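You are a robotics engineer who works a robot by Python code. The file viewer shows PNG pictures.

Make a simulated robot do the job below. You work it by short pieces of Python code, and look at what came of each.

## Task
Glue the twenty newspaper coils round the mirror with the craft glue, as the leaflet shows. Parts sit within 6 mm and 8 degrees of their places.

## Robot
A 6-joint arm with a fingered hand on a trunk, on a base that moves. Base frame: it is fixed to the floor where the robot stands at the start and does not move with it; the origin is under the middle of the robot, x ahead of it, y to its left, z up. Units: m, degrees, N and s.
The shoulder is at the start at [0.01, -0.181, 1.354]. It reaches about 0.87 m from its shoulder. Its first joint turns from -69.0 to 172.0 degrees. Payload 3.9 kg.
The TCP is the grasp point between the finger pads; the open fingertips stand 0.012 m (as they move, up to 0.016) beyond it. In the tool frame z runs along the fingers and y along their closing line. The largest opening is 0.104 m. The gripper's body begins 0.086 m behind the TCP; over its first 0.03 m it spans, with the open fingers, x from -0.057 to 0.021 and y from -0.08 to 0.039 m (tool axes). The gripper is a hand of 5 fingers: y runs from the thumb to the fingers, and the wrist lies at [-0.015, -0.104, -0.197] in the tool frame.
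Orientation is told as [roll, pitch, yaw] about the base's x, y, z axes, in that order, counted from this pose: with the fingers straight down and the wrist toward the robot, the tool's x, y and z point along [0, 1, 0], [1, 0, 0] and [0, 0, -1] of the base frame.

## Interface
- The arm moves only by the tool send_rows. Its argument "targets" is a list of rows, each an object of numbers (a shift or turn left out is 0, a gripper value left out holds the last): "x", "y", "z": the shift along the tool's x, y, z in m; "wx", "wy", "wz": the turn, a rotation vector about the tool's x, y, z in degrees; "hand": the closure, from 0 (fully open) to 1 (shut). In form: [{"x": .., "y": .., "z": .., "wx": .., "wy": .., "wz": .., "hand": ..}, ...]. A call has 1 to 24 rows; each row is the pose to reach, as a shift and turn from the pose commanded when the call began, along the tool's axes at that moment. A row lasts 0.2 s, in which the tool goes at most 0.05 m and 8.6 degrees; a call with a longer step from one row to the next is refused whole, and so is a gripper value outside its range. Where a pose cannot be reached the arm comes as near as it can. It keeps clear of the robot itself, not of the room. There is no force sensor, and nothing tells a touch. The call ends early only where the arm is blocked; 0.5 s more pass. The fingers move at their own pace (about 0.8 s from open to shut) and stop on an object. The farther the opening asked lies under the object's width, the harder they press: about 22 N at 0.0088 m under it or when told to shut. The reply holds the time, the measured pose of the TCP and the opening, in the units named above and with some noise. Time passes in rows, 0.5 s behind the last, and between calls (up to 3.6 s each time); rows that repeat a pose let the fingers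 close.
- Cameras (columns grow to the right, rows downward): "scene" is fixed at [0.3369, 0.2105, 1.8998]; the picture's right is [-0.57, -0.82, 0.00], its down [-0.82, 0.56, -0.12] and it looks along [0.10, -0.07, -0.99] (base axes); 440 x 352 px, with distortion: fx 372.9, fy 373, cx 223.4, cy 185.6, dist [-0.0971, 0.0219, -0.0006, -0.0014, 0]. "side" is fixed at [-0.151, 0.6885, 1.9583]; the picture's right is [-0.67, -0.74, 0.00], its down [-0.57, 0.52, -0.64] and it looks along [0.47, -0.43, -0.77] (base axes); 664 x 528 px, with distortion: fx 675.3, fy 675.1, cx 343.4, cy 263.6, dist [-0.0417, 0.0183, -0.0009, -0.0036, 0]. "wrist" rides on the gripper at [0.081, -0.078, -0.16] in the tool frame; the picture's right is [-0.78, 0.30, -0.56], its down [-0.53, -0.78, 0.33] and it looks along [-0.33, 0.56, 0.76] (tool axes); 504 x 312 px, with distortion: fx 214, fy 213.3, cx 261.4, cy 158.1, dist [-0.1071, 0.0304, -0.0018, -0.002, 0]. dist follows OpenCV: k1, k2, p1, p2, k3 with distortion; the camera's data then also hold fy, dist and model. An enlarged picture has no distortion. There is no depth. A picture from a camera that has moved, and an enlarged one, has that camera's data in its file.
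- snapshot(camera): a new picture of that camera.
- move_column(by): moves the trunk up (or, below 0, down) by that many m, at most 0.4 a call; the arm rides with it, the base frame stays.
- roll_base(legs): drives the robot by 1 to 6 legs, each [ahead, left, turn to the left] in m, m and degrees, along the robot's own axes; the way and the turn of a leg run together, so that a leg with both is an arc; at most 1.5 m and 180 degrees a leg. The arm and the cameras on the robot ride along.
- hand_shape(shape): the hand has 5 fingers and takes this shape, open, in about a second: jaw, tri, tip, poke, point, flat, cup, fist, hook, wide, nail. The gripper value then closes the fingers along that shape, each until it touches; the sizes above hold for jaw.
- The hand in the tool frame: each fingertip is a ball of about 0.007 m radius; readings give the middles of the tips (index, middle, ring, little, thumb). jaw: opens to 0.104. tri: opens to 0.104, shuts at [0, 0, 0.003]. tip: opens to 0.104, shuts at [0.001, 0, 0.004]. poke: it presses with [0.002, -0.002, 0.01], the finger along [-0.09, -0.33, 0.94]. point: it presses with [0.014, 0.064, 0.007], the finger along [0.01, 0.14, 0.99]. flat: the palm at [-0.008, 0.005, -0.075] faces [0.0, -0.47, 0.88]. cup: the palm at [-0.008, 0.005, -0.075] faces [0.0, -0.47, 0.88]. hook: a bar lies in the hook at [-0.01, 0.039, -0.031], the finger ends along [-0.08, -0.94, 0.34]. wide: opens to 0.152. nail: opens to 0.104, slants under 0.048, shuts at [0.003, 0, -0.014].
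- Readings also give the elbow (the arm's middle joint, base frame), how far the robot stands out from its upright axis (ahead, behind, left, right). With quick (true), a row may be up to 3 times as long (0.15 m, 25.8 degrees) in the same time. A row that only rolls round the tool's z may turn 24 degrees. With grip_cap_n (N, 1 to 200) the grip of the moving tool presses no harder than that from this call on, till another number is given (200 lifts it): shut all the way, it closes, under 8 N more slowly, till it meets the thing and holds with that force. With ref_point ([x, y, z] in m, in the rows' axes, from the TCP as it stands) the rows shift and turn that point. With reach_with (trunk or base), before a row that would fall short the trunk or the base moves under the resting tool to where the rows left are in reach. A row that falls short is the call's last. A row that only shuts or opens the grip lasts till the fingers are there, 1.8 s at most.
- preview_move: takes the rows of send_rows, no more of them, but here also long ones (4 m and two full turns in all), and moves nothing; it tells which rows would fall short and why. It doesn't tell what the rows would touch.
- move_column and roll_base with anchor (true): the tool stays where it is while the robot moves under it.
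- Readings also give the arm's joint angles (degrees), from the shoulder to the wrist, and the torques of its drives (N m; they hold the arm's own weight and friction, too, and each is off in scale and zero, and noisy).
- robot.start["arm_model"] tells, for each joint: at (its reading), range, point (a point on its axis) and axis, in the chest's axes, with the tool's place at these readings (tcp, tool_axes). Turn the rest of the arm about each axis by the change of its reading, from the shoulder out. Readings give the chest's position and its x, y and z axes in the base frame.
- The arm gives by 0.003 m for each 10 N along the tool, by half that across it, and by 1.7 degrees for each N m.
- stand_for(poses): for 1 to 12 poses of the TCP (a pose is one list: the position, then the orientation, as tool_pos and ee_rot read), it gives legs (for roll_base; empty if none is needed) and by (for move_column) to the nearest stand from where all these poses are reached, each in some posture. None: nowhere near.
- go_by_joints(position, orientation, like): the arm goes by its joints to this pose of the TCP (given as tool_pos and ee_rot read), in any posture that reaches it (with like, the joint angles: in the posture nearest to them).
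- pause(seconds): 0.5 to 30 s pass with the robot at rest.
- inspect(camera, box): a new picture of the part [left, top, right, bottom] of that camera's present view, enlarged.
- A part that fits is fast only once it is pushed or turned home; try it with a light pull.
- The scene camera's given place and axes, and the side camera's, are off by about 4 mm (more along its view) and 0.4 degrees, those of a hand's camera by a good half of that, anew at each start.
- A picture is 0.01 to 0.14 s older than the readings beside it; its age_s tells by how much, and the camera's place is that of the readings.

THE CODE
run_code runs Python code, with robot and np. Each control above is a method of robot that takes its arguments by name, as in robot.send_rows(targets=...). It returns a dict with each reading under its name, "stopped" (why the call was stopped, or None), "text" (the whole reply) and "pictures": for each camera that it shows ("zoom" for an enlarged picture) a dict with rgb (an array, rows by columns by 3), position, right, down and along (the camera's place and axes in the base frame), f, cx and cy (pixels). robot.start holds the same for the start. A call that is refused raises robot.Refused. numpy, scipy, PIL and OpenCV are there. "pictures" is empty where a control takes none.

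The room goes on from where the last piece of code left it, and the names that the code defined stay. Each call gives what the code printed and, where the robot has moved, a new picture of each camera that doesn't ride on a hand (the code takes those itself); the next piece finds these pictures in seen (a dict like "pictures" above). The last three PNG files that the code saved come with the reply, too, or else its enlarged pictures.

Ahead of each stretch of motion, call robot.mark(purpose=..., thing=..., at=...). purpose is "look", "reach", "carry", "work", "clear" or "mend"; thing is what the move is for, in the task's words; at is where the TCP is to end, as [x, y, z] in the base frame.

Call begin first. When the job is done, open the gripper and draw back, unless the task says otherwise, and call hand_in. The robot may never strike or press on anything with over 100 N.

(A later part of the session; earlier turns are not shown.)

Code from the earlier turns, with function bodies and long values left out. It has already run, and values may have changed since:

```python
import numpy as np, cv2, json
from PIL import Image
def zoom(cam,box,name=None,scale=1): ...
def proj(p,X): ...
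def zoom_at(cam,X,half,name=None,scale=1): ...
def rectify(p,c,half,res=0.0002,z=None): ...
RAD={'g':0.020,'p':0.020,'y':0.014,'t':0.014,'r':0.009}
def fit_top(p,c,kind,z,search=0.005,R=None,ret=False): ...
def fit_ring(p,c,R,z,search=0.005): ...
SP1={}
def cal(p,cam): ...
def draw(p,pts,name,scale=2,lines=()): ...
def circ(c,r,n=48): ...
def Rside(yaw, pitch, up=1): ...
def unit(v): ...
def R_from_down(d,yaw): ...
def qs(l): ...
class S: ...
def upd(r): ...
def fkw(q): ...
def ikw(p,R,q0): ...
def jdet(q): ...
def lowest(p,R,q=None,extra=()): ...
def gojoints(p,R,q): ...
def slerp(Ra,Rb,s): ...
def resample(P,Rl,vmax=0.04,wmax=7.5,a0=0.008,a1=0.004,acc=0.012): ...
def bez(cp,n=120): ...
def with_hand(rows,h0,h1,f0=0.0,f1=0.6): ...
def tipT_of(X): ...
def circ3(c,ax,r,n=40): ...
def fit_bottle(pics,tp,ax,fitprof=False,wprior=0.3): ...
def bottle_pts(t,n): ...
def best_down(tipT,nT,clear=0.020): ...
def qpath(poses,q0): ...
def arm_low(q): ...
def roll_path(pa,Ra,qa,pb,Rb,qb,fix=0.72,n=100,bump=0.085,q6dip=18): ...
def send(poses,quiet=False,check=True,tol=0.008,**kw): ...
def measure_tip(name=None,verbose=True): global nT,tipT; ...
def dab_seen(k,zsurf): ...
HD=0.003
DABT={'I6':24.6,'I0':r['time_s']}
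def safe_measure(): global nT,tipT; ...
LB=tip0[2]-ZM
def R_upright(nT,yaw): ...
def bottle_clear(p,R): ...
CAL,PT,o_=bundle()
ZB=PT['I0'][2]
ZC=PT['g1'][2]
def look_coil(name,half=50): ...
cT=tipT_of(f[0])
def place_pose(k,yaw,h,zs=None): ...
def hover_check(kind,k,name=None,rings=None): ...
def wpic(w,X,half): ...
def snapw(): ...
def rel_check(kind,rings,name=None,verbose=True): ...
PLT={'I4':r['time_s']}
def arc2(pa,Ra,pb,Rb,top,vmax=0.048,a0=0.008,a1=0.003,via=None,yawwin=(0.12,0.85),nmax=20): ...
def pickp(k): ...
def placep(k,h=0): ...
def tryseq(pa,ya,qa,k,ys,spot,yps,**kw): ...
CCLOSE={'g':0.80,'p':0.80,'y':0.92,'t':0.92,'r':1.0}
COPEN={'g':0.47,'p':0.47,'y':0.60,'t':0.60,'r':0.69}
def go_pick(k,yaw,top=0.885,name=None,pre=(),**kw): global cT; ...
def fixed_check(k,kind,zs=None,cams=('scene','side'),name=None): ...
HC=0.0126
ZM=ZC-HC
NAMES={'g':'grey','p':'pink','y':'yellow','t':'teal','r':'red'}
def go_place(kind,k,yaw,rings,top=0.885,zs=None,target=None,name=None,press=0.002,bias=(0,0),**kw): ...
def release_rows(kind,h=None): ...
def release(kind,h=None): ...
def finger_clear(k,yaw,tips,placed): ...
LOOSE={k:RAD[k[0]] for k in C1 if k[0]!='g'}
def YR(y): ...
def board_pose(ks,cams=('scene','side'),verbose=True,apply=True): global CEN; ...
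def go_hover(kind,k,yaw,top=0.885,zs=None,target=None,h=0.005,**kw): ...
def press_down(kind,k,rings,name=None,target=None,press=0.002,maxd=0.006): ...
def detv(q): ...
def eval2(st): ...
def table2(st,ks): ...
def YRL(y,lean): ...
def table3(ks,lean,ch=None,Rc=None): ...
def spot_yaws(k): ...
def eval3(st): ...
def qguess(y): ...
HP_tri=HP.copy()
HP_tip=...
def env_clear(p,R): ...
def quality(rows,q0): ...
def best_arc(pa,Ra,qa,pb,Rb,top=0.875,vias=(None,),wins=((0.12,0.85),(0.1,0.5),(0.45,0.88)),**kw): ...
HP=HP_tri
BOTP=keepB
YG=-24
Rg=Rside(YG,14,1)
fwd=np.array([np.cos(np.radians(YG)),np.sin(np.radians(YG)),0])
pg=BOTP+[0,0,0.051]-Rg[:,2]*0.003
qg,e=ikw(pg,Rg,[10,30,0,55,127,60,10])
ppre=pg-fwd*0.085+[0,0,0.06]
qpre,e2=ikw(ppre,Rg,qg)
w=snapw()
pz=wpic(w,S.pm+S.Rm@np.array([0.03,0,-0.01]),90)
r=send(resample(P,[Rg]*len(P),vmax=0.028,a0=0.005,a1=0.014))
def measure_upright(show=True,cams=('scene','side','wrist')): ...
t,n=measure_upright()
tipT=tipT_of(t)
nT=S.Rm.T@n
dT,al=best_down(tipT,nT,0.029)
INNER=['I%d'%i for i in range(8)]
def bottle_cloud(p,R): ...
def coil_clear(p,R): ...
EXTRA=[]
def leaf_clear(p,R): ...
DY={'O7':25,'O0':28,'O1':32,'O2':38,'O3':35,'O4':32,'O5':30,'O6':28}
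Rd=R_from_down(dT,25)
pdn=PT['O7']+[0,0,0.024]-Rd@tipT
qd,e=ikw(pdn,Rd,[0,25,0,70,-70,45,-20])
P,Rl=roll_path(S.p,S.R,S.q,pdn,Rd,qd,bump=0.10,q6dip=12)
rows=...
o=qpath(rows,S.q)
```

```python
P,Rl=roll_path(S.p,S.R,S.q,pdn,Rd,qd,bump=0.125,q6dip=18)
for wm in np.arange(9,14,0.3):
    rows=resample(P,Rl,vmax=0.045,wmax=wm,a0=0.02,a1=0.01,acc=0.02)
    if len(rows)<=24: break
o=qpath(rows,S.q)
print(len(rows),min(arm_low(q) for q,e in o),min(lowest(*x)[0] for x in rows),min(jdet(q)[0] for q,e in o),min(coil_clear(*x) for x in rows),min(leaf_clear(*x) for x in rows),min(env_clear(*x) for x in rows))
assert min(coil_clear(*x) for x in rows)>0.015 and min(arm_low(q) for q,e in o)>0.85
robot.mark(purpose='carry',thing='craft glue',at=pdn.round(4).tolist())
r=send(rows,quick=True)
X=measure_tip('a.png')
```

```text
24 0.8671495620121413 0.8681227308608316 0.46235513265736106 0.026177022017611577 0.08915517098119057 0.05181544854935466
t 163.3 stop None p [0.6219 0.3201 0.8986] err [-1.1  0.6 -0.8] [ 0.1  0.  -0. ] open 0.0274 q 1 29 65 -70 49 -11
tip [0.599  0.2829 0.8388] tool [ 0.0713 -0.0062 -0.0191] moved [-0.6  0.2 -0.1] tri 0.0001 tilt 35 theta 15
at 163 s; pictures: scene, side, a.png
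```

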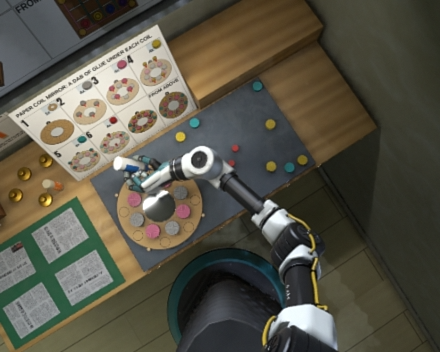

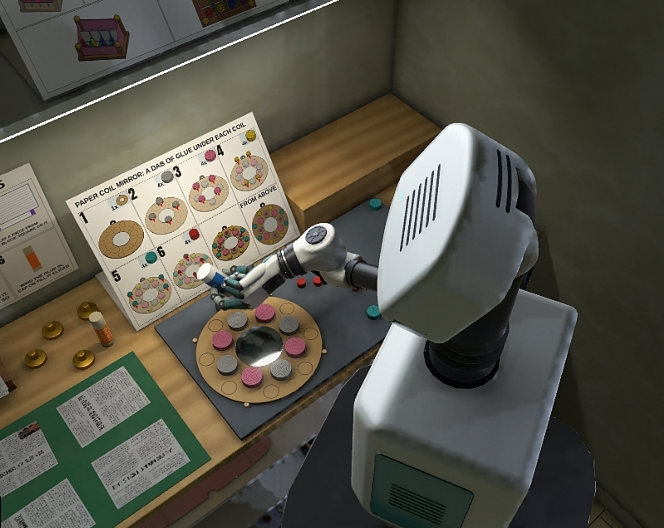

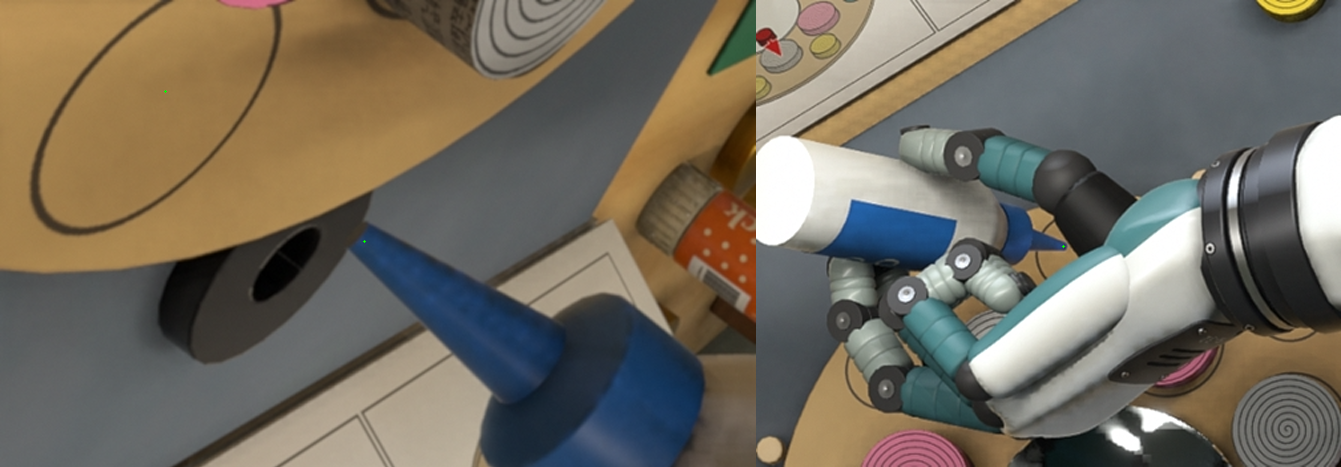

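```python
def hop_dab(k,yaw,h=None,lift=0.034,d=None,tg=None):
    h=HD if h is None else h;d=dT if d is None else d;tg=PT[k] if tg is None else tg
    Rb=R_from_down(d,yaw);ta=S.p+S.R@tipT;tb=tg+[0,0,h]
    top=max(ta[2],tb[2])+lift
    T=bez([ta,[ta[0],ta[1],top-0.006],[ta[0],ta[1],top],[tb[0],tb[1],top],[tb[0],tb[1],top-0.006],tb]);s=np.clip(np.linspace(-0.1,1.25,len(T)),0,1);s=s*s*(3-2*s)
    Rl=[slerp(S.R,Rb,x) for x in s];P=np.array([t-R@tipT for t,R in zip(T,Rl)])
    return resample(P,Rl,vmax=0.03,a0=0.009,a1=0.0015,acc=0.011)
def dab_pic(k,z=None):
    z=ZB if z is None else z
    return np.hstack([rectify(cal(zoom_at(cam,PT[k],36 if cam=='scene' else 55),cam),[*PT[k][:2],z],0.025,0.0003) for cam in ('scene','side')])
def tip_pic():
    w=snapw();return cv2.resize(np.asarray(wpic(w,S.pm+S.Rm@tipT,40)['rgb']).astype(np.uint8),(270,167))
robot.mark(purpose='work',thing='craft glue on the first outer spot',at=(S.p-[0,0,0.021]).round(4).tolist())
pn=S.p+(PT['O7']+[0,0,HD]-X);d=pn-S.p
r=send([(S.p+d*f,S.R,None) for f in (0.35,0.68,0.88,0.97,1)]);DABT['O7']=r['time_s']
tp=[tip_pic()];safe_measure();dp=[];prev='O7'
def dab_more(ks,d=None):
    global prev
    for k in ks:
        rows=hop_dab(k,DY[k],d=d);cl=min(coil_clear(*x) for x in rows);print(k,'clear %.4f'%cl,len(rows));assert cl>0.003
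        robot.mark(purpose='work',thing='craft glue on the next outer spot',at=rows[-1][0].round(4).tolist())
        r=send(rows);DABT[k]=r['time_s'];tp.append(tip_pic());safe_measure();dp.append(dab_pic(prev));prev=k
dab_more(['O0','O1','O2'])
Image.fromarray(np.hstack(tp)).save('a.png');Image.fromarray(np.hstack(dp)).save('b.png')
zoom('side',[185,285,335,410],'c.png',1.4);
```

```text
t 164.4 stop None p [0.6246 0.3174 0.8783] err [ 0.3 -1.2 -0.3] [0.  0.1 0.1] open 0.0266 q 3 28 60 -68 50 -16
tip [0.6024 0.2818 0.8189] tool [ 0.0703 -0.0052 -0.0179] moved [-0.9  1.   1.2] tri 0.0005 tilt 34 theta 14
O0 clear 0.0215 7
t 166.2 stop None p [0.6257 0.3999 0.8798] err [ 1.1 -0.4  2.1] [ 0.1  0.1 -0. ] open 0.0265 q 8 20 59 -79 50 -12
tip [0.6067 0.365  0.8215] tool [ 0.0685 -0.0049 -0.0163] moved [-2.3  0.8  2.2] tri 0.0006 tilt 32 theta 13
O1 clear 0.0183 7
t 167.9 stop None p [0.5655 0.4602 0.8772] err [-1.   0.   0.2] [ 0.   0.3 -0.2] open 0.0275 q 3 14 69 -88 49 -7
tip [0.5501 0.4292 0.8146] tool [ 0.0706 -0.0004 -0.0113] moved [1.  4.8 6.1] tri 0.0 tilt 27 theta 8
  rejected
O2 clear 0.0223 7
t 169.7 stop None p [0.482  0.4655 0.8767] err [ 0.2  0.3 -0.3] [ 0.  -0.1 -0.2] open 0.0275 q -8 13 81 -90 52 -8
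tip [0.4691 0.4308 0.8195] tool [ 0.0664 -0.0026 -0.015 ] moved [-3.2  2.6  2.3] tri 0.0004 tilt 30 theta 12
at 170 s; pictures: scene, side, a.png, b.png, c.png
```

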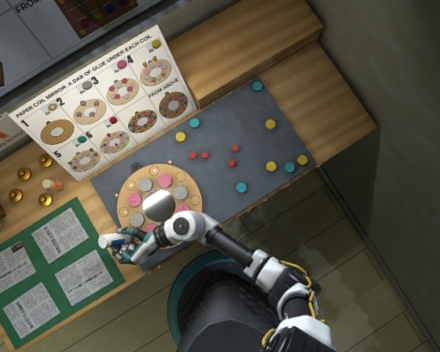

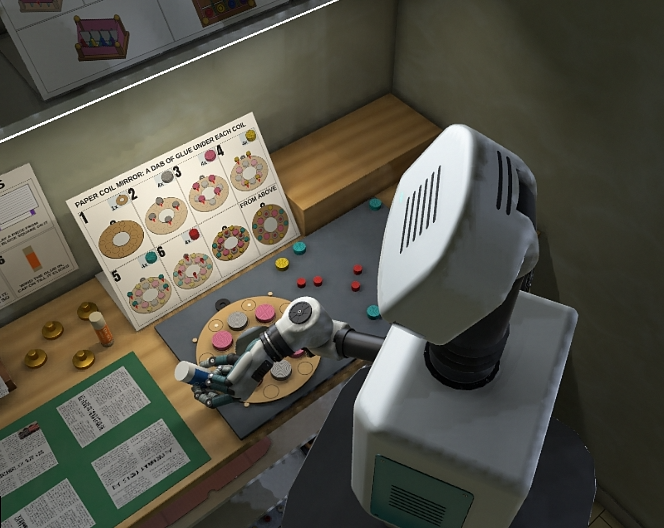

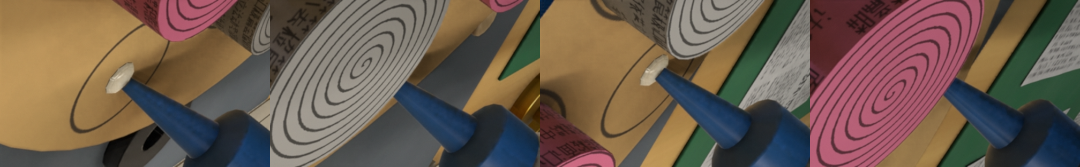

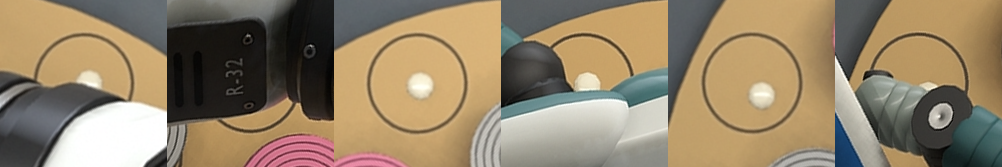

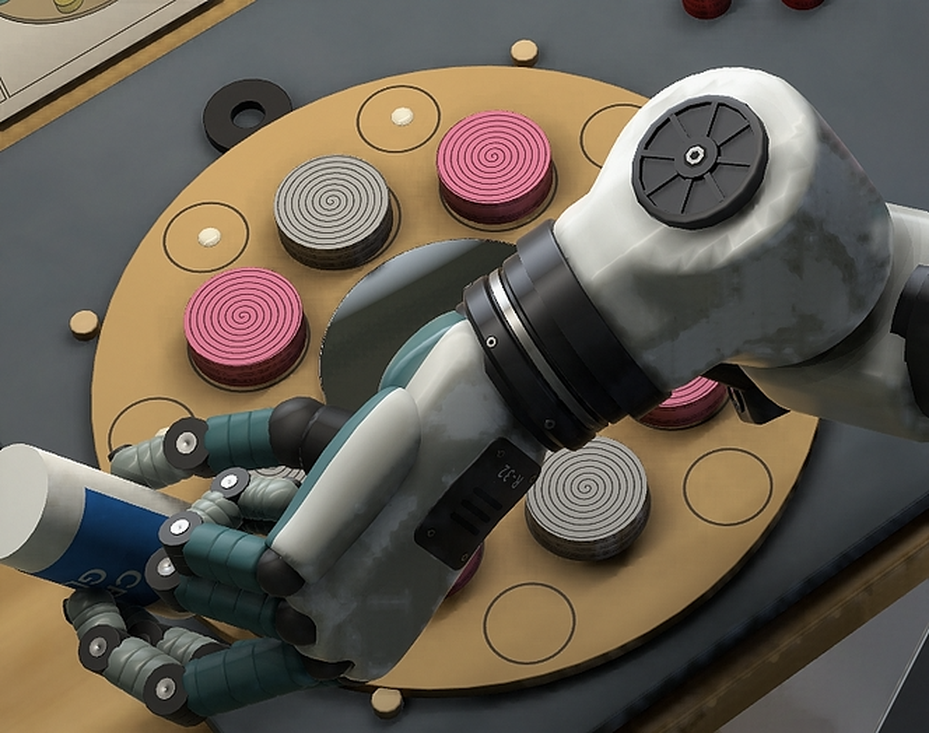

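```python
tipT=np.array([0.0713,-0.0062,-0.0191]);nT=unit([0.967,-0.038,-0.252])
w=snapw();pz=wpic(w,S.pm+S.Rm@(tipT-nT*0.015),60);ims=[draw(pz,bottle_pts(S.pm+S.Rm@(tipT+nT*0.0007),S.Rm@nT),None,1.3)]
t,n,_,e=fit_bottle([pz],S.pm+S.Rm@tipT,S.Rm@nT,wprior=8);print(tipT_of(t),e,'tip height',(S.pm+S.Rm@tipT)[2]-ZB)
Image.fromarray(ims[0]).save('c.png')
d2,al=best_down(tipT,nT,0.022);print(al)
for k in ('O3','O4','O5','O6'):
    R=R_from_down(d2,DY[k]);p=PT[k]+[0,0,0.003]-R@tipT;print(k,'coil clear %.4f'%coil_clear(p,R),round(lowest(p,R)[0],4))
```

```text
[ 0.06840921  0.00158917 -0.00740105] 0.7054790545388954 tip height 0.001793300091179173
32.0
O3 coil clear 0.0116 0.8393
O4 coil clear 0.0062 0.8393
O5 coil clear 0.0081 0.8393
O6 coil clear 0.0066 0.8393
at 170 s; pictures: c.png
```

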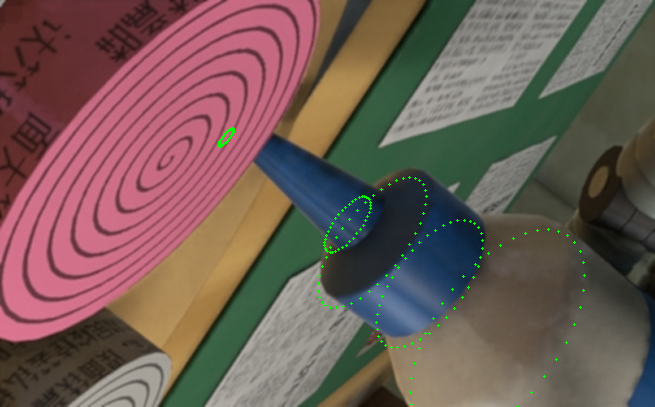

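```python
tipT=np.array([0.0712,-0.0048,-0.0178]);dT=d2
tp=[];dp=[]
def dab_more(ks,d=None):
    global prev
    for k in ks:
        rows=hop_dab(k,DY[k],d=d);cl=min(coil_clear(*x) for x in rows);print(k,'clear %.4f'%cl,len(rows));assert cl>0.003
        robot.mark(purpose='work',thing='craft glue on the next outer spot',at=rows[-1][0].round(4).tolist())
        r=send(rows);DABT[k]=r['time_s'];tp.append(tip_pic());dp.append(dab_pic(prev));prev=k
        a,_=dab_seen(k,ZB);print('  dab area',round(a,1))
        if a<5: break
dab_more(['O3','O4','O5','O6'])
Image.fromarray(np.hstack(tp)).save('a.png');Image.fromarray(np.hstack(dp)).save('b.png')
zoom('side',[185,285,335,410],'c.png',1.4);safe_measure()
```

```text
O3 clear 0.0116 7
t 172.0 stop None p [0.4244 0.4078 0.8791] err [ 0.7 -0.2 -1.2] [-0.   0.1  0.1] open 0.0274 q -23 17 90 -78 46 -16
  dab area 21.9
O4 clear 0.0062 7
t 173.8 stop None p [0.4223 0.3262 0.8804] err [0.3 0.  0.1] [ 0.  -0.  -0.1] open 0.0274 q -31 27 91 -59 42 -26
  dab area 20.3
O5 clear 0.0081 7
t 175.6 stop None p [0.4776 0.2661 0.8796] err [-0.3  0.4 -0.7] [0.2 0.  0.2] open 0.0274 q -27 35 82 -47 46 -30
  dab area 21.3
O6 clear 0.0066 7
t 177.4 stop None p [0.5596 0.2624 0.8786] err [-0.4  0.7 -1.7] [ 0.2 -0.  -0.2] open 0.0274 q -11 34 68 -53 52 -25
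  dab area 20.6
tip [0.5388 0.2251 0.8188] tool [ 0.07   -0.0075 -0.0211] moved [-1.2 -2.7 -3.3] tri 0.0005 tilt 35 theta 17
at 177 s; pictures: scene, side, a.png, b.png, c.png
```

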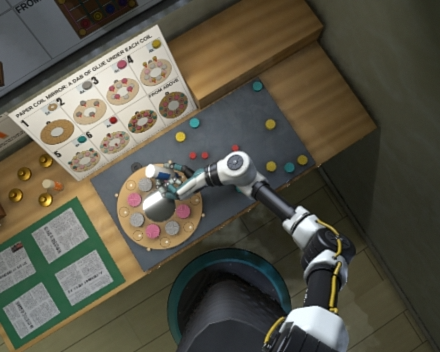

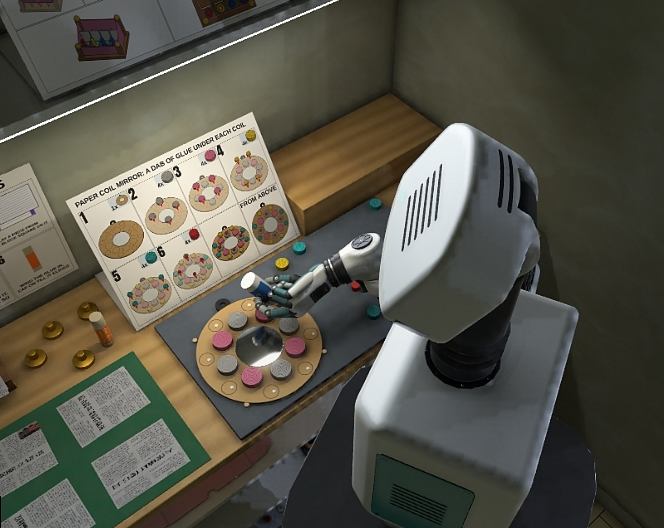

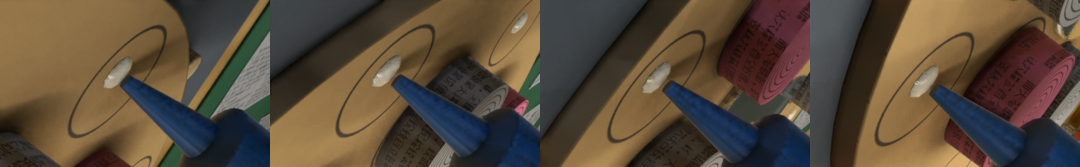

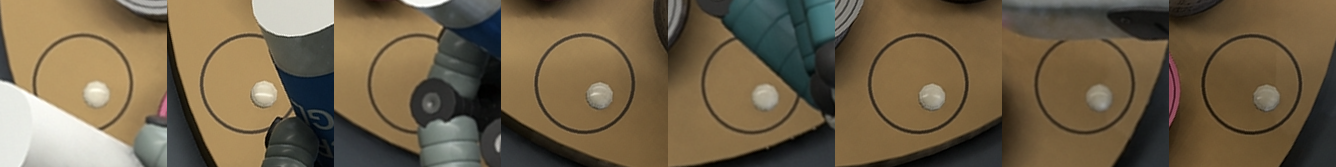

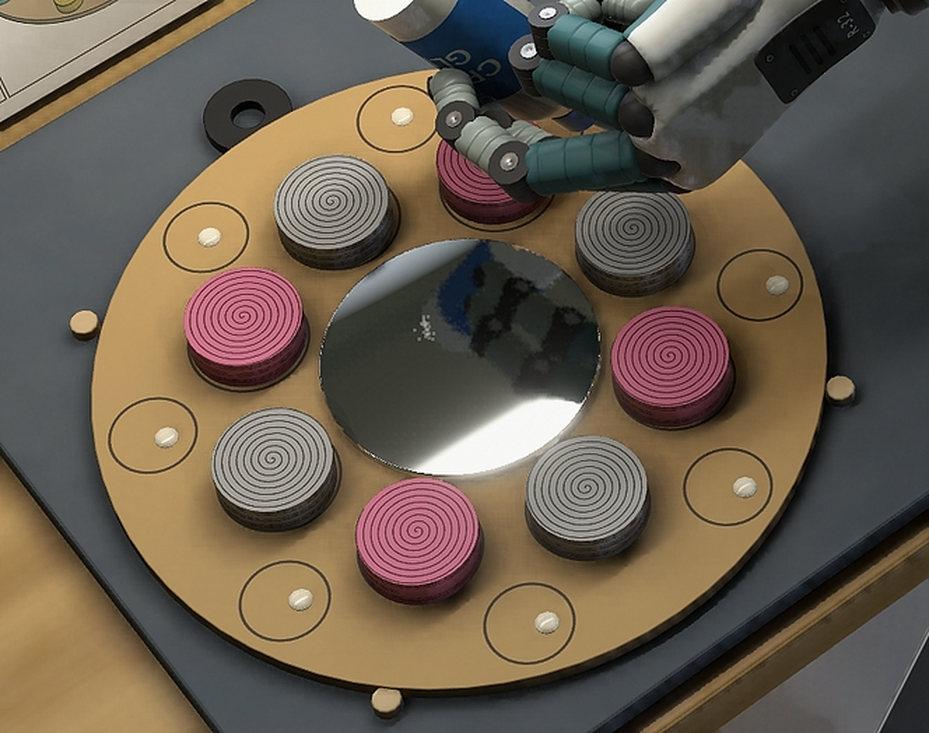

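```python
PARK=np.array([0.638,-0.016,ZM]);tipT=np.array([0.0712,-0.0065,-0.0195]);nT=unit([0.962,-0.04,-0.27])
YP=-11
Ru=R_upright(nT,YP);pu=PARK+[-0.008,0,LB+0.03]-Ru@tipT;qu,e=ikw(pu,Ru,[0,35,0,70,130,60,5]);print(qs([qu]),e)
def unroll(pb,Rb,qb,lift=0.028,bump=0.115,dip=16):
    pa=S.p+[0,0,lift];qa,_=ikw(pa,S.R,S.q)
    P,Rl=roll_path(pb,Rb,qb,pa,S.R,qa,bump=bump,q6dip=dip,fix=0.8)
    P=P[::-1];Rl=Rl[::-1]
    P=np.vstack([np.linspace(S.p,pa,12)[:-1],P]);Rl=[S.R]*11+Rl
    for wm in np.arange(9,14,0.3):
        rows=resample(P,Rl,vmax=0.045,wmax=wm,a0=0.012,a1=0.012,acc=0.025)
        if len(rows)<=24: break
    return rows
rows=unroll(pu,Ru,qu,lift=0.04);o=qpath(rows,S.q)
chk=(len(rows),min(arm_low(q) for q,e in o),min(jdet(q)[0] for q,e in o),max(e for q,e in o),min(coil_clear(*x) for x in rows),min(env_clear(*x) for x in rows));print(chk)
assert chk[1]>0.85 and chk[2]>0.15 and chk[4]>0.012 and chk[5]>0.01
robot.mark(purpose='carry',thing='craft glue back to the mat',at=(PARK+[0,0,0.051]).round(4).tolist())
r=send(rows,quick=True)
t,n=measure_upright()
```

```text
-6 38 79 138 64 2 4.910172306202581e-08
(24, np.float64(0.8727341401435895), np.float64(0.23209970810566244), np.float64(8.23667839184545e-06), np.float64(0.028768168239514794), np.float64(0.03210106417599764))
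t 183.4 stop None p [ 0.6278 -0.0204  0.892 ] err [-1.  -1.   0.6] [-0.  -0.2  0.1] open 0.0268 q -6 38 80 138 65 2
tip [ 0.6257 -0.0154  0.9666] axis [-0.054  0.023  0.998] tool [ 0.0708 -0.0075 -0.0228] [ 0.945 -0.052 -0.322] fit 0.27
at 183 s; pictures: scene, side, a.png
```

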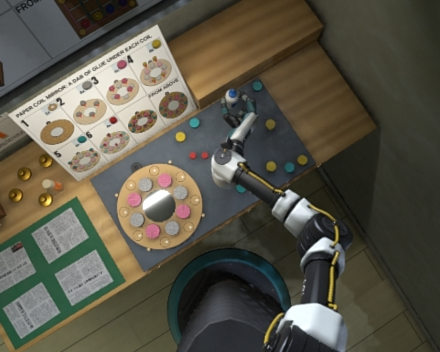

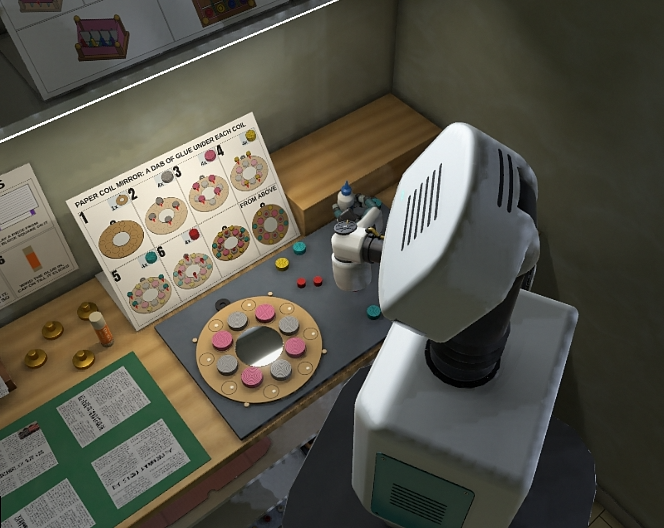

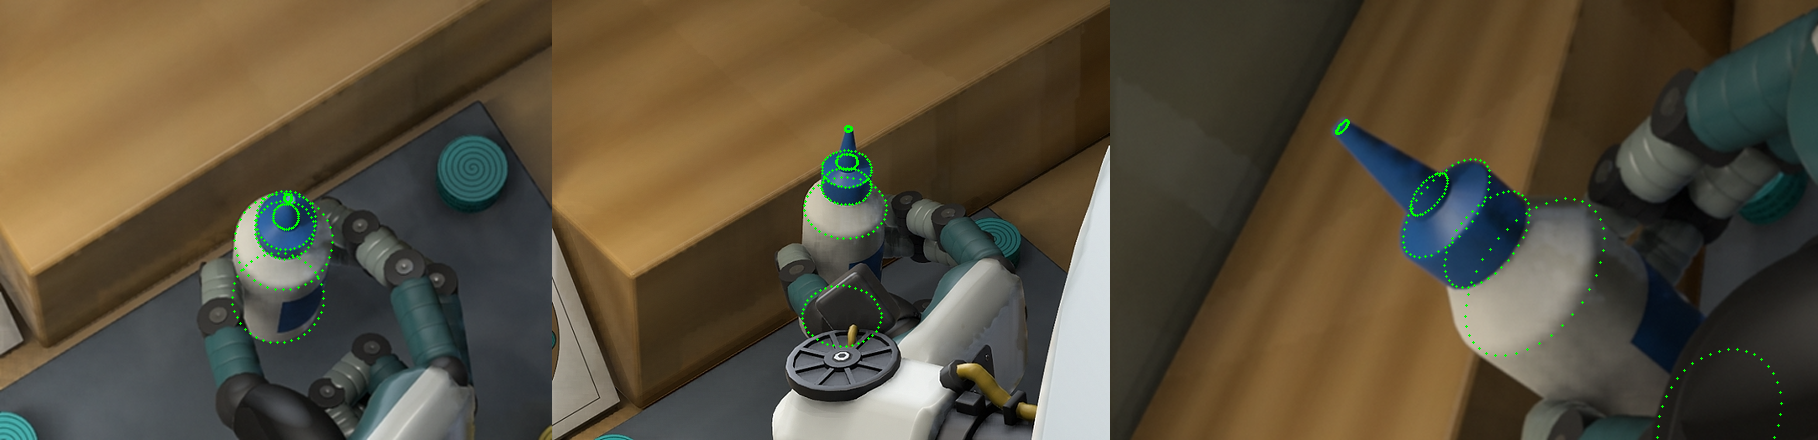

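```python
def stand_bottle(t,n,park,yaw):
    global tipT,nT,BOTP
    tipT=tipT_of(t);nT=S.Rm.T@n
    Ru=R_upright(nT,yaw);pu=park+[0,0,LB-0.0003]-Ru@tipT
    P=bez([S.p,pu+[0,0,0.018],pu]);s=np.clip(np.linspace(0,1.4,len(P)),0,1)
    rows=resample(P,[slerp(S.R,Ru,x) for x in s],vmax=0.015,a0=0.006,a1=0.0015,acc=0.006)
    r=send(rows)
    t,n=measure_upright(False)
    assert abs(t[2]-(ZM+LB))<0.0025 and n[2]>0.996
    robot.mark(purpose='clear',thing='craft glue',at=(S.p+[-0.08,0.015,0.05]).round(4).tolist())
    r=send([(S.p,S.R,0.4)],check=False,grip_cap_n=8)
    t,n=measure_upright();BOTP=np.array([t[0],t[1],ZM]);assert n[2]>0.997
stand_bottle(t,n,PARK,YP)
fw=np.array([np.cos(np.radians(YP)),np.sin(np.radians(YP)),0])
pr_=S.p-fw*0.085+[0,0,0.055]
P=bez([S.p,S.p-fw*0.05+[0,0,0.012],pr_])
back=resample(P,[S.R]*len(P),vmax=0.035,a0=0.012,a1=0.015)
qr=qpath(back,S.q)[-1][0];print(qs([qr]))
r=send(back)
Rt=YRL(-45,-20);pt_=pickp('y2')+[0,0,0.09];qt,e=ikw(pt_,Rt,qguess(-45));print(qs([qt]),e)
for s in np.linspace(0,1,11):
    q=S.q+(qt-S.q)*s;p,R=fkw(q);print(round(s,1),p.round(3),np.round(lowest(p,R)[0],3),round(arm_low(q),3),round(bottle_clear(p,R),3),round(env_clear(p,R),3))
```

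```text
t 184.9 stop None p [ 0.6354 -0.0184  0.8612] err [-0.6  0.9  0.8] [-0.  -0.1 -0.1] open 0.0271 q -2 36 72 137 60 1
tip [ 0.638  -0.018   0.9352] axis [ 0.004 -0.017  1.   ] tool [ 0.0707 -0.0048 -0.0214] [ 0.949 -0.037 -0.313] fit 0.17
t 186.4 stop None p [ 0.6351 -0.0183  0.8607] err [-0.9  1.   0.3] [ 0.  -0.  -0.1] open 0.0639 q -2 36 72 137 60 1
tip [ 0.6393 -0.0173  0.935 ] axis [ 0.014 -0.01   1.   ] tool [ 0.0714 -0.0058 -0.0202] [ 0.951 -0.045 -0.307] fit 0.17
-22 45 100 147 78 3
t 188.5 stop None p [ 0.5538 -0.0023  0.9169] err [1.2 0.8 1.5] [ 0.2 -0.2  0. ] open 0.0639 q -22 45 101 147 78 2
-24 61 94 17 -78 79 1.344087540734763e-07
0.0 [0.552 0.001 0.918] 0.88 0.916 0.074 0.113
0.1 [0.603 0.034 0.96 ] 0.911 0.926 0.066 0.085
0.2 [0.631 0.081 0.989] 0.934 0.935 1.026 0.09
0.3 [0.637 0.131 0.996] 0.946 0.944 1.068 0.087
0.4 [0.627 0.17  0.98 ] 0.941 0.952 1.092 0.094
0.5 [0.606 0.186 0.948] 0.918 0.956 0.104 0.093
0.6 [0.582 0.173 0.908] 0.888 0.96 0.091 0.078
0.7 [0.559 0.131 0.875] 0.851 0.967 0.072 0.063
0.8 [0.541 0.067 0.86 ] 0.837 0.979 0.033 0.073
0.9 [ 0.529 -0.009  0.872] 0.852 0.997 0.034 0.087
1.0 [ 0.519 -0.082  0.913] 0.899 1.015 0.098 0.111
at 189 s; pictures: scene, side, a.png
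```

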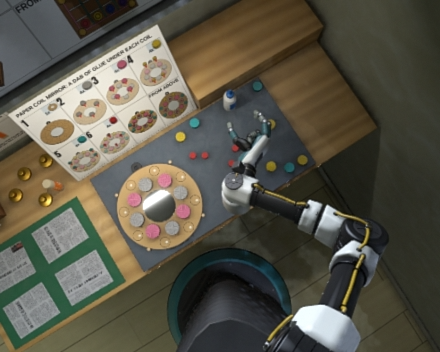

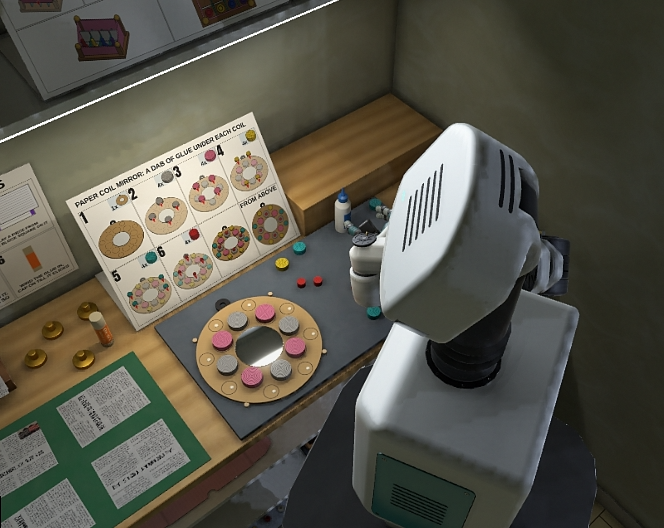

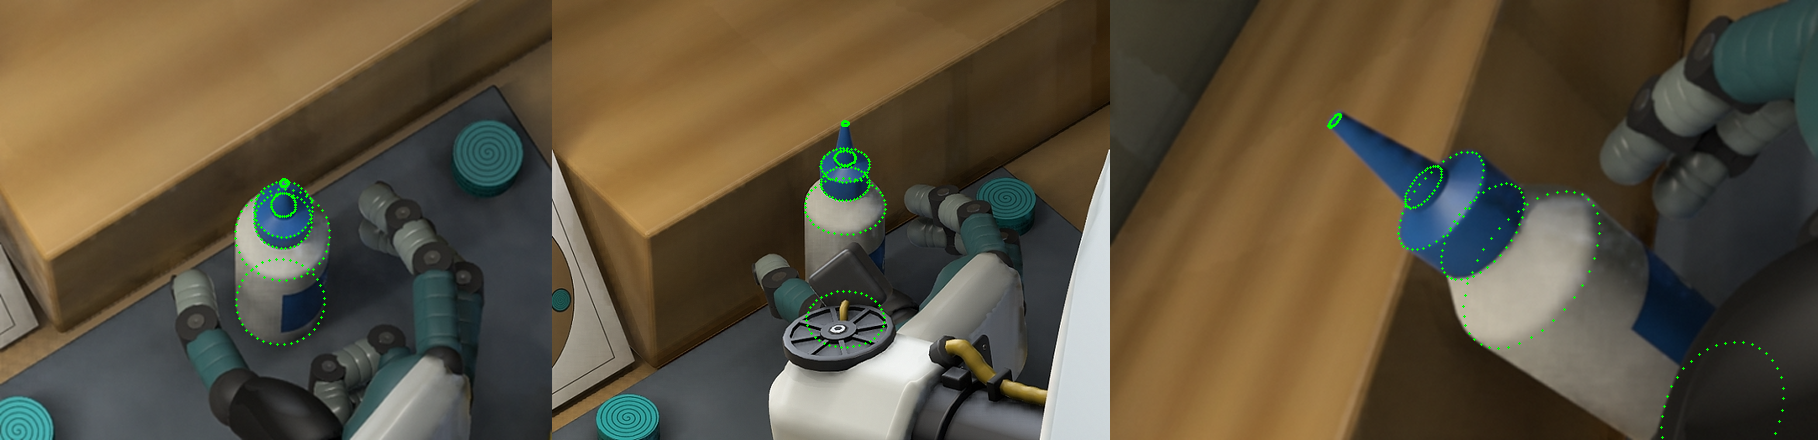

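```python
Rt=YRL(60,-20);pt_=pickp('y1')+[-0.01,0,0.085];qt,e=ikw(pt_,Rt,qguess(60));print(qs([qt]),e)
lo=[]
for s in np.linspace(0,1,11):
    q=S.q+(qt-S.q)*s;p,R=fkw(q);lo.append((lowest(p,R)[0],bottle_clear(p,R),env_clear(p,R)));print(round(s,1),p.round(3),np.round(lo[-1],3))
lo=np.array(lo).min(0);assert lo[0]>0.865 and lo[1]>0.03 and lo[2]>0.03
robot.mark(purpose='reach',thing='yellow coil',at=pickp('y1').round(4).tolist())
r=robot.hand_shape(shape='tip');upd(r);S.h=0;print(r['fingertips'],r['opening'])
r=gojoints(pt_,Rt,qt);print(r['fingertips'])
w=snapw();draw(cal(w,'wrist'),[circ(PT[k],RAD[k[0]]) for k in LOOSE],'c.png',2.2)
board_pose(['O1','O2','O3','O4','O5'],verbose=False)
```

```text
-2 46 95 52 -50 -41 6.19273244955403e-08
0.0 [0.552 0.001 0.918] [0.88  0.074 0.113]
0.1 [0.603 0.039 0.948] [0.909 0.028 0.081]
0.2 [0.639 0.084 0.976] [0.94  1.031 0.083]
0.3 [0.661 0.131 0.995] [0.951 1.074 0.092]
0.4 [0.67  0.175 1.004] [0.961 1.098 0.093]
0.5 [0.669 0.211 1.   ] [0.966 1.13  0.092]
0.6 [0.663 0.234 0.985] [0.95  1.14  0.091]
0.7 [0.655 0.24  0.963] [0.93  0.235 0.087]
0.8 [0.646 0.23  0.939] [0.911 0.203 0.082]
0.9 [0.638 0.202 0.919] [0.899 0.169 0.076]
1.0 [0.63  0.161 0.908] [0.894 0.129 0.074]
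Traceback (most recent call last):
  File "code95", line 6, in <module>
    lo=np.array(lo).min(0);assert lo[0]>0.865 and lo[1]>0.03 and lo[2]>0.03
                                  ^^^^^^^^^^^^^^^^^^^^^^^^^^^^^^^^^^^^^^^^^
AssertionError
at 189 s; pictures: none, as the robot has not moved
```

```python
HP_open=HP_tip.copy();HP_open[0,1]=0.058;HP_open[1,1]=-0.06;HP_open[2,1]=0.05;HP_open[3,1]=-0.06
for nm,H in (('tri',HP_tri),('tip open',HP_open)):
    HP=H;print(nm,[round(float(bottle_clear(*fkw(S.q+(qt-S.q)*s))),3) for s in np.linspace(0,0.24,13)])
HP=HP_tri
```

```text
tri [0.074, 0.062, 0.05, 0.04, 0.032, 0.028, 0.066, 0.062, 0.06, 0.623, 1.031, 1.036, 1.044]
tip open [0.085, 0.072, 0.059, 0.046, 0.073, 0.067, 0.062, 0.062, 0.06, 0.623, 1.044, 1.055, 1.064]
at 189 s; pictures: none, as the robot has not moved
```

```python
robot.mark(purpose='reach',thing='yellow coil',at=pickp('y1').round(4).tolist())
r=robot.hand_shape(shape='tip');upd(r);S.h=0;print(r['fingertips'],r['opening']);HP=HP_tip
r=gojoints(pt_,Rt,qt);print(r['fingertips'])
w=snapw();draw(cal(w,'wrist'),[circ(PT[k],RAD[k[0]]) for k in LOOSE],'c.png',2.2)
board_pose(['O1','O2','O3','O4','O5'],verbose=False)
```

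```text
[[0.0001, 0.0592, 0.0015], [-0.0095, -0.0031, -0.0435], [-0.0241, -0.0067, -0.056], [-0.0351, -0.0077, -0.0617], [0.0002, -0.0593, 0.0018]] 0.0975
t 194.3 stopped None err [0.9 1.3 2. ] [ 0.1 -0.2 -0.1] -3 46 96 51 -50 -40
[[0.0001, 0.0592, 0.0015], [-0.0091, -0.0045, -0.0475], [-0.0241, -0.0067, -0.056], [-0.0351, -0.0077, -0.0617], [0.0002, -0.0593, 0.0018]]
Traceback (most recent call last):
  File "code97", line 5, in <module>
    w=snapw();draw(cal(w,'wrist'),[circ(PT[k],RAD[k[0]]) for k in LOOSE],'c.png',2.2)
              ~~~~^^^^^^^^^^^^^^^^^^^^^^^^^^^^^^^^^^^^^^^^^^^^^^^^^^^^^^^^^^^^^^^^^^^
  File "code10", line 21, in draw
    for u,v in proj(p,P): cv2.circle(im,(int(round((u+.5)*scale-.5)),int(round((v+.5)*scale-.5))),1,(0,255,0),-1)
                          ~~~~~~~~~~^^^^^^^^^^^^^^^^^^^^^^^^^^^^^^^^^^^^^^^^^^^^^^^^^^^^^^^^^^^^^^^^^^^^^^^^^^^^^
cv2.error: OpenCV(4.12.0) :-1: error: (-5:Bad argument) in function 'circle'
> Overload resolution failed:
>  - Can't parse 'center'. Sequence item with index 0 has a wrong type
>  - Can't parse 'center'. Sequence item with index 0 has a wrong type
at 195 s; pictures: scene, side
```

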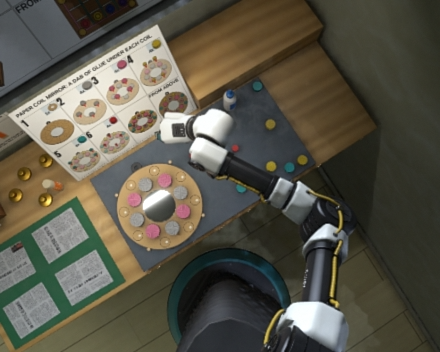

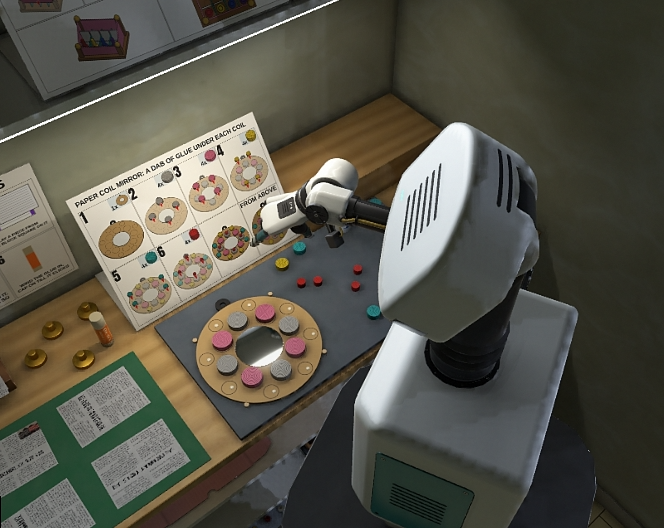

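```python
board_pose(['O1','O2','O3','O4','O5'],verbose=False)
PIN=np.array([0.0005,0,0.0035]);HF=0.0088
COPEN.update(y=0.58,t=0.58,r=0.68);CCLOSE.update(y=0.93,t=0.93,r=1.0)
def pick_pose(k,R): return np.array([PT[k][0],PT[k][1],ZM+HF])-R@PIN
def see_coil(kind,guess,z,search=0.006):
    w=snapw();pz=wpic(w,guess,42 if kind!='r' else 36);f=fit_top(pz,guess,kind,z,search);return f,pz
def reach(k,yaw,lean,pre=(),top=0.875,**kw):
    R=YRL(yaw,lean);pk=pick_pose(k,R)
    pa,Ra=(pre[-1][0],pre[-1][1]) if pre else (S.p,S.R)
    if pa[2]>0.88:
        P=bez([pa,pk+[0,0,0.045],pk]);s=np.clip(np.linspace(0,1.5,len(P)),0,1)
        rows=resample(P,[slerp(Ra,R,x) for x in s],vmax=0.03,a0=0.012,a1=0.002);qq,_=quality(rows,S.q);via=win=None;hw=(0,0.4)
    else:
        rows,qq,_,via,win=best_arc(pa,Ra,S.q,pk,R,top=top,nmax=23-len(pre),a1=0.002,**kw);hw=(0.3,0.6)
    print(k,qq,via,win);assert qq['sc']>3 and qq['bot']>0.008 and qq['env']>0.005
    h0=S.h if not pre else pre[-1][2]
    if pre: robot.mark(purpose='reach',thing=NAMES[k[0]]+' coil',at=pk.round(4).tolist())
    r=send(list(pre)+with_hand(rows,h0,COPEN[k[0]],*hw))
    return r
def grip(k,name=None):
    global cT
    f,pz=see_coil(k[0],PT[k],ZC);tips=np.array(S.r['fingertips'])[[0,4]];mid=S.pm+S.Rm@tips.mean(0)
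    d=(f[0]-mid)*[1,1,0];dz=(ZM+HF)-mid[2]
    print('  tips',tips.tolist(),'coil-mid mm',(d[:2]*1e3).round(1),'dz',round(dz*1e3,1),'r',round(f[1],4),round(f[2],1))
    assert np.linalg.norm(d)<0.005 and f[2]>4
    if abs(dz)>0.001: d[2]=np.clip(dz,-0.002,0.002)
    rows=[(S.p+d,S.R,S.h)] if np.linalg.norm(d)>0.0012 else []
    p=rows[-1][0] if rows else S.p
    r=send(rows+[(p,S.R,CCLOSE[k[0]])],check=False,grip_cap_n=8)
    f,pz=see_coil(k[0],PT[k],ZC);cT=tipT_of(f[0]);print('  gripped',np.array(r['fingertips'])[[0,4]].tolist(),'coil in tool',cT.round(4),round(f[1],4),round(f[2],1))
    if name: draw(pz,[circ(f[0],f[1])],name,1.5)
    LOOSE.pop(k);return r
r=reach('y1',66,-20)
r=grip('y1','a.png')
zoom_at('side',PT['y1'],40,'b.png',1.3);
```

```text
board shift mm [-2.6  1.2] turn -0.06 n 10 res 0.2
y1 {'n': 6, 'sc': 33.0, 'det': -0.51, 'dq': 8, 'bot': 0.108, 'env': 0.035} None None
t 201.7 stop None p [0.6399 0.162  0.8232] err [0.4 1.  1.3] [ 0.2 -0.1 -0.2] open 0.044 q 6 36 76 59 -48 -66
  tips [[0.0003, 0.028, 0.0038], [-0.0001, -0.0284, 0.0032]] coil-mid mm [0.7 0.4] dz -1.4 r 0.0142 9.0
t 202.7 stop None p [0.6414 0.1624 0.8236] err [1.2 1.  3.1] [ 0.3 -0.3 -0.1] open 0.0133 q 6 36 76 59 -48 -66
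  gripped [[0.0006, 0.02, 0.0061], [-0.0014, -0.0184, 0.0035]] coil in tool [-0.0001  0.0023  0.0015] 0.014 8.7
at 203 s; pictures: scene, side, a.png, b.png
```

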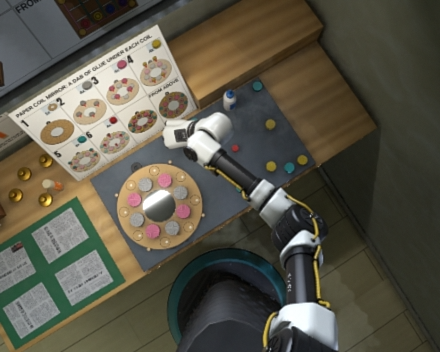

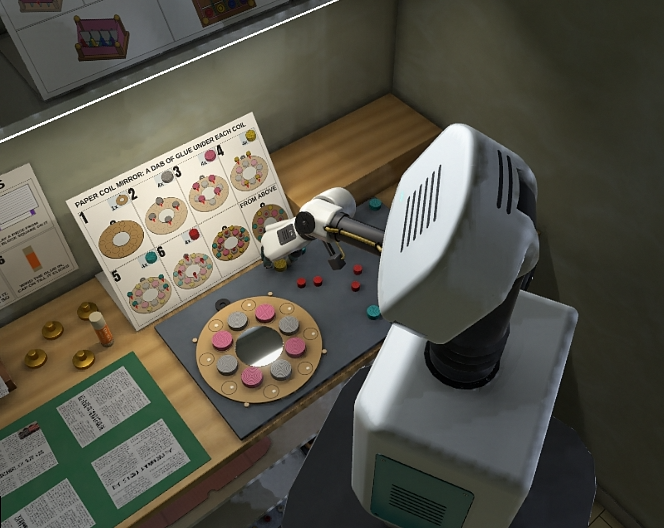

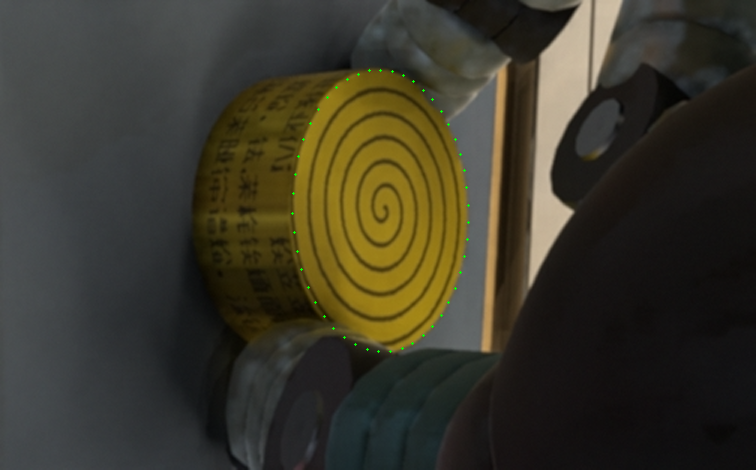

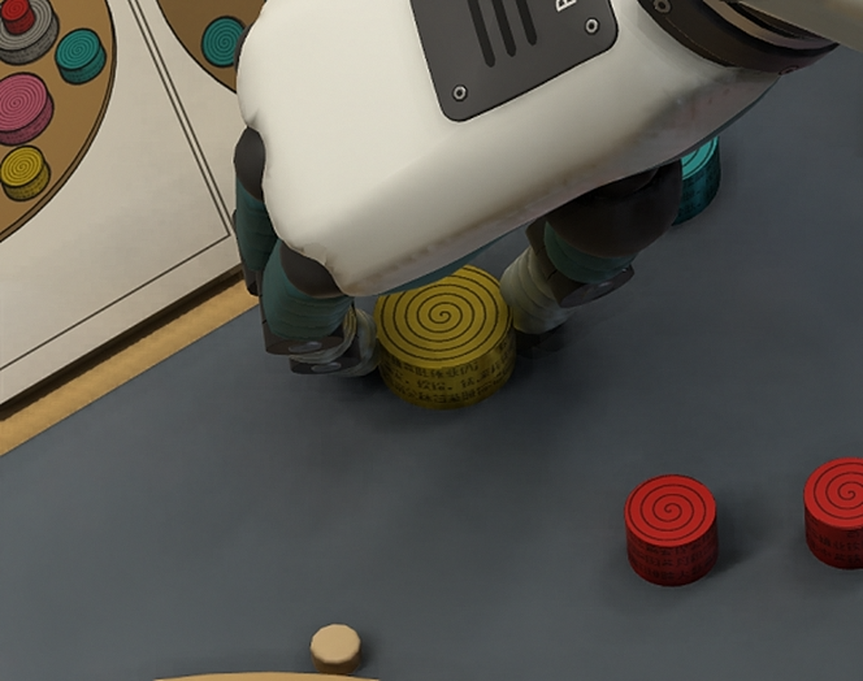

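```python
HF=0.0104
KIND={'I%d'%i:'gp'[i%2] for i in range(8)}
REL={}
def measure_placed(ks,cams=('scene','side'),zs=None):
    for k in ks:
        z=(ZB if zs is None else zs)+HC+0.0002;v=[]
        for cam in cams:
            p=cal(zoom_at(cam,PT[k],36 if cam=='scene' else 55),cam);f=fit_top(p,PT[k],KIND[k],z,0.007)
            if f[2]>7.5 and abs(f[1]-RAD[KIND[k]])<0.0006: v.append((f[0]-PT[k])*[1,1,0])
        if v: REL[k]=np.mean(v,0)
        print(k,[(x[:2]*1e3).round(1).tolist() for x in v],end='  ')
    print()
measure_placed(INNER)
def board_off(w,k,n=4):
    cand=[j for j in SP1 if j!=k and (j in REL or j not in KIND)];offs=[];info=[]
    wc=cal(w,'wrist')
    def vis(j):
        X=PT[j];v=X-wc['position']
        if v@wc['along']<0.03: return False
        u,v_=proj(wc,X)[0];return 25<u<300 and 20<v_<292 and not (u>245 and v_>120)
    cand=sorted([j for j in cand if vis(j)],key=lambda j:np.linalg.norm(PT[j]-PT[k]))[:n+2]
    for j in cand:
        pr=wpic(w,PT[j],58)
        if j in REL:
            c=PT[j]+REL[j];f=fit_top(pr,c,KIND[j],ZB+HC+0.0002,0.004);ok=f[2]>7 and abs(f[1]-RAD[KIND[j]])<0.0005
        else:
            c=PT[j];f=fit_ring(pr,c,0.0145,ZB,0.004);ok=f[2]>45 and abs(f[1]-0.0145)<0.0004
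        if ok: offs.append((f[0]-c)*[1,1,0]);info.append((j,(offs[-1][:2]*1e3).round(1).tolist()))
        if len(offs)>=n: break
    return (np.median(offs,0) if offs else np.zeros(3)),info
def rel2(kind,k,name=None,zs=None):
    w=snapw();g=S.pm+S.Rm@cT;pz=wpic(w,g,46 if kind!='r' else 40)
    f=fit_top(pz,g,kind,g[2],search=0.005);off,info=board_off(w,k)
    print('  coil tool',tipT_of(f[0]).round(4),'r',round(f[1],4),round(f[2],1),'refs',info)
    if name: draw(pz,[circ(f[0],f[1])],name,1.5)
    assert f[2]>3.5 and abs(f[1]-RAD[kind])<0.0008
    return f[0],off
def carry(kind,k,yaw,lean,zs=None,target=None,h=0.005,top=0.878,**kw):
    zs=ZB if zs is None else zs;tg=PT[k] if target is None else target
    Rb=YRL(yaw,lean);c0=np.array([cT[0],np.clip(cT[1],-0.0015,0.0015),cT[2]]);ps_=np.array([tg[0],tg[1]-0.0005,zs+HC])-Rb@c0
    rows,qq,_,via,win=best_arc(S.p,S.R,S.q,ps_+[0,0,h],Rb,top=top,nmax=23,a1=0.003,**kw);print('->',k,qq,via,win)
    assert qq['sc']>3 and qq['bot']>0.008 and qq['env']>0.005
    robot.mark(purpose='carry',thing=NAMES[kind]+' coil',at=ps_.round(4).tolist())
    r=send(rows);S.seat=ps_;return r
def seat(kind,k,name=None,target=None,press=0.002):
    tg=PT[k] if target is None else target
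    c,off=rel2(kind,k,name)
    d=(tg+off-c)*[1,1,0];print('  correction mm',(d[:2]*1e3).round(1));assert np.linalg.norm(d)<0.006
    if np.linalg.norm(d)<0.001: d*=0
    S.seat=S.seat+d-[0,0,np.clip((S.pm-S.p)[2],-0.001,0.001)*0.5];p_=S.p+d
    r=send([(p_-[0,0,0.0015],S.R),(S.seat+[0,0,0.0005],S.R),(S.seat-[0,0,press],S.R),(S.seat-[0,0,press],S.R),(S.seat-[0,0,press],S.R)],check=False);print('  torques',r['joint torques'])
    PLT[k if kind!='r' else 'r'+k]=r['time_s']
    c,off=rel2(kind,k,name);e=(c-off-tg)[:2];print('  coil minus place mm',(e*1e3).round(1))
    if kind!='r': KIND[k]=kind
    S.zc=S.pm[2];return e
r=carry('y','O0',104,-20);print(np.array(r['fingertips'])[[0,4]])
c,off=rel2('y','O0','a.png');print((c-off-PT['O0'])*1e3)
zoom_at('side',PT['O0'],40,'b.png',1.3);
```

```text
I0 [[0.6, 2.3], [-0.1, 2.3]]  I1 [[1.5, -0.9], [1.7, -1.1]]  I2 [[-0.7, 0.9], [-0.8, 0.9]]  I3 [[-1.2, 0.2], [-1.0, 0.3]]  I4 [[-1.4, 0.2], [-1.3, 0.5]]  I5 [[0.9, 0.2], [0.9, 0.2]]  I6 [[-1.2, 0.8], [-1.1, 0.8]]  I7 [[1.9, -1.0], [2.0, -1.0]]  
-> O0 {'n': 9, 'sc': 34.0, 'det': -0.6, 'dq': 6, 'bot': 0.109, 'env': 0.042} None (0.12, 0.85)
t 205.7 stop None p [0.6043 0.3591 0.8341] err [ 0.5 -1.5  0.1] [ 0.2  0.1 -0.1] open 0.0209 q 18 18 76 53 -75 -94
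[[ 0.      0.0182  0.0039]
 [-0.0004 -0.0196  0.0029]]
  coil tool [-0.0028  0.0023  0.0024] r 0.0139 4.0 refs [('I0', [1.0, 0.4]), ('O7', [1.9, -0.4]), ('O1', [1.0, 1.4]), ('I7', [0.9, -0.4])]
[ 2.0654032  -0.50174861 17.66215708]
at 206 s; pictures: scene, side, a.png, b.png
```

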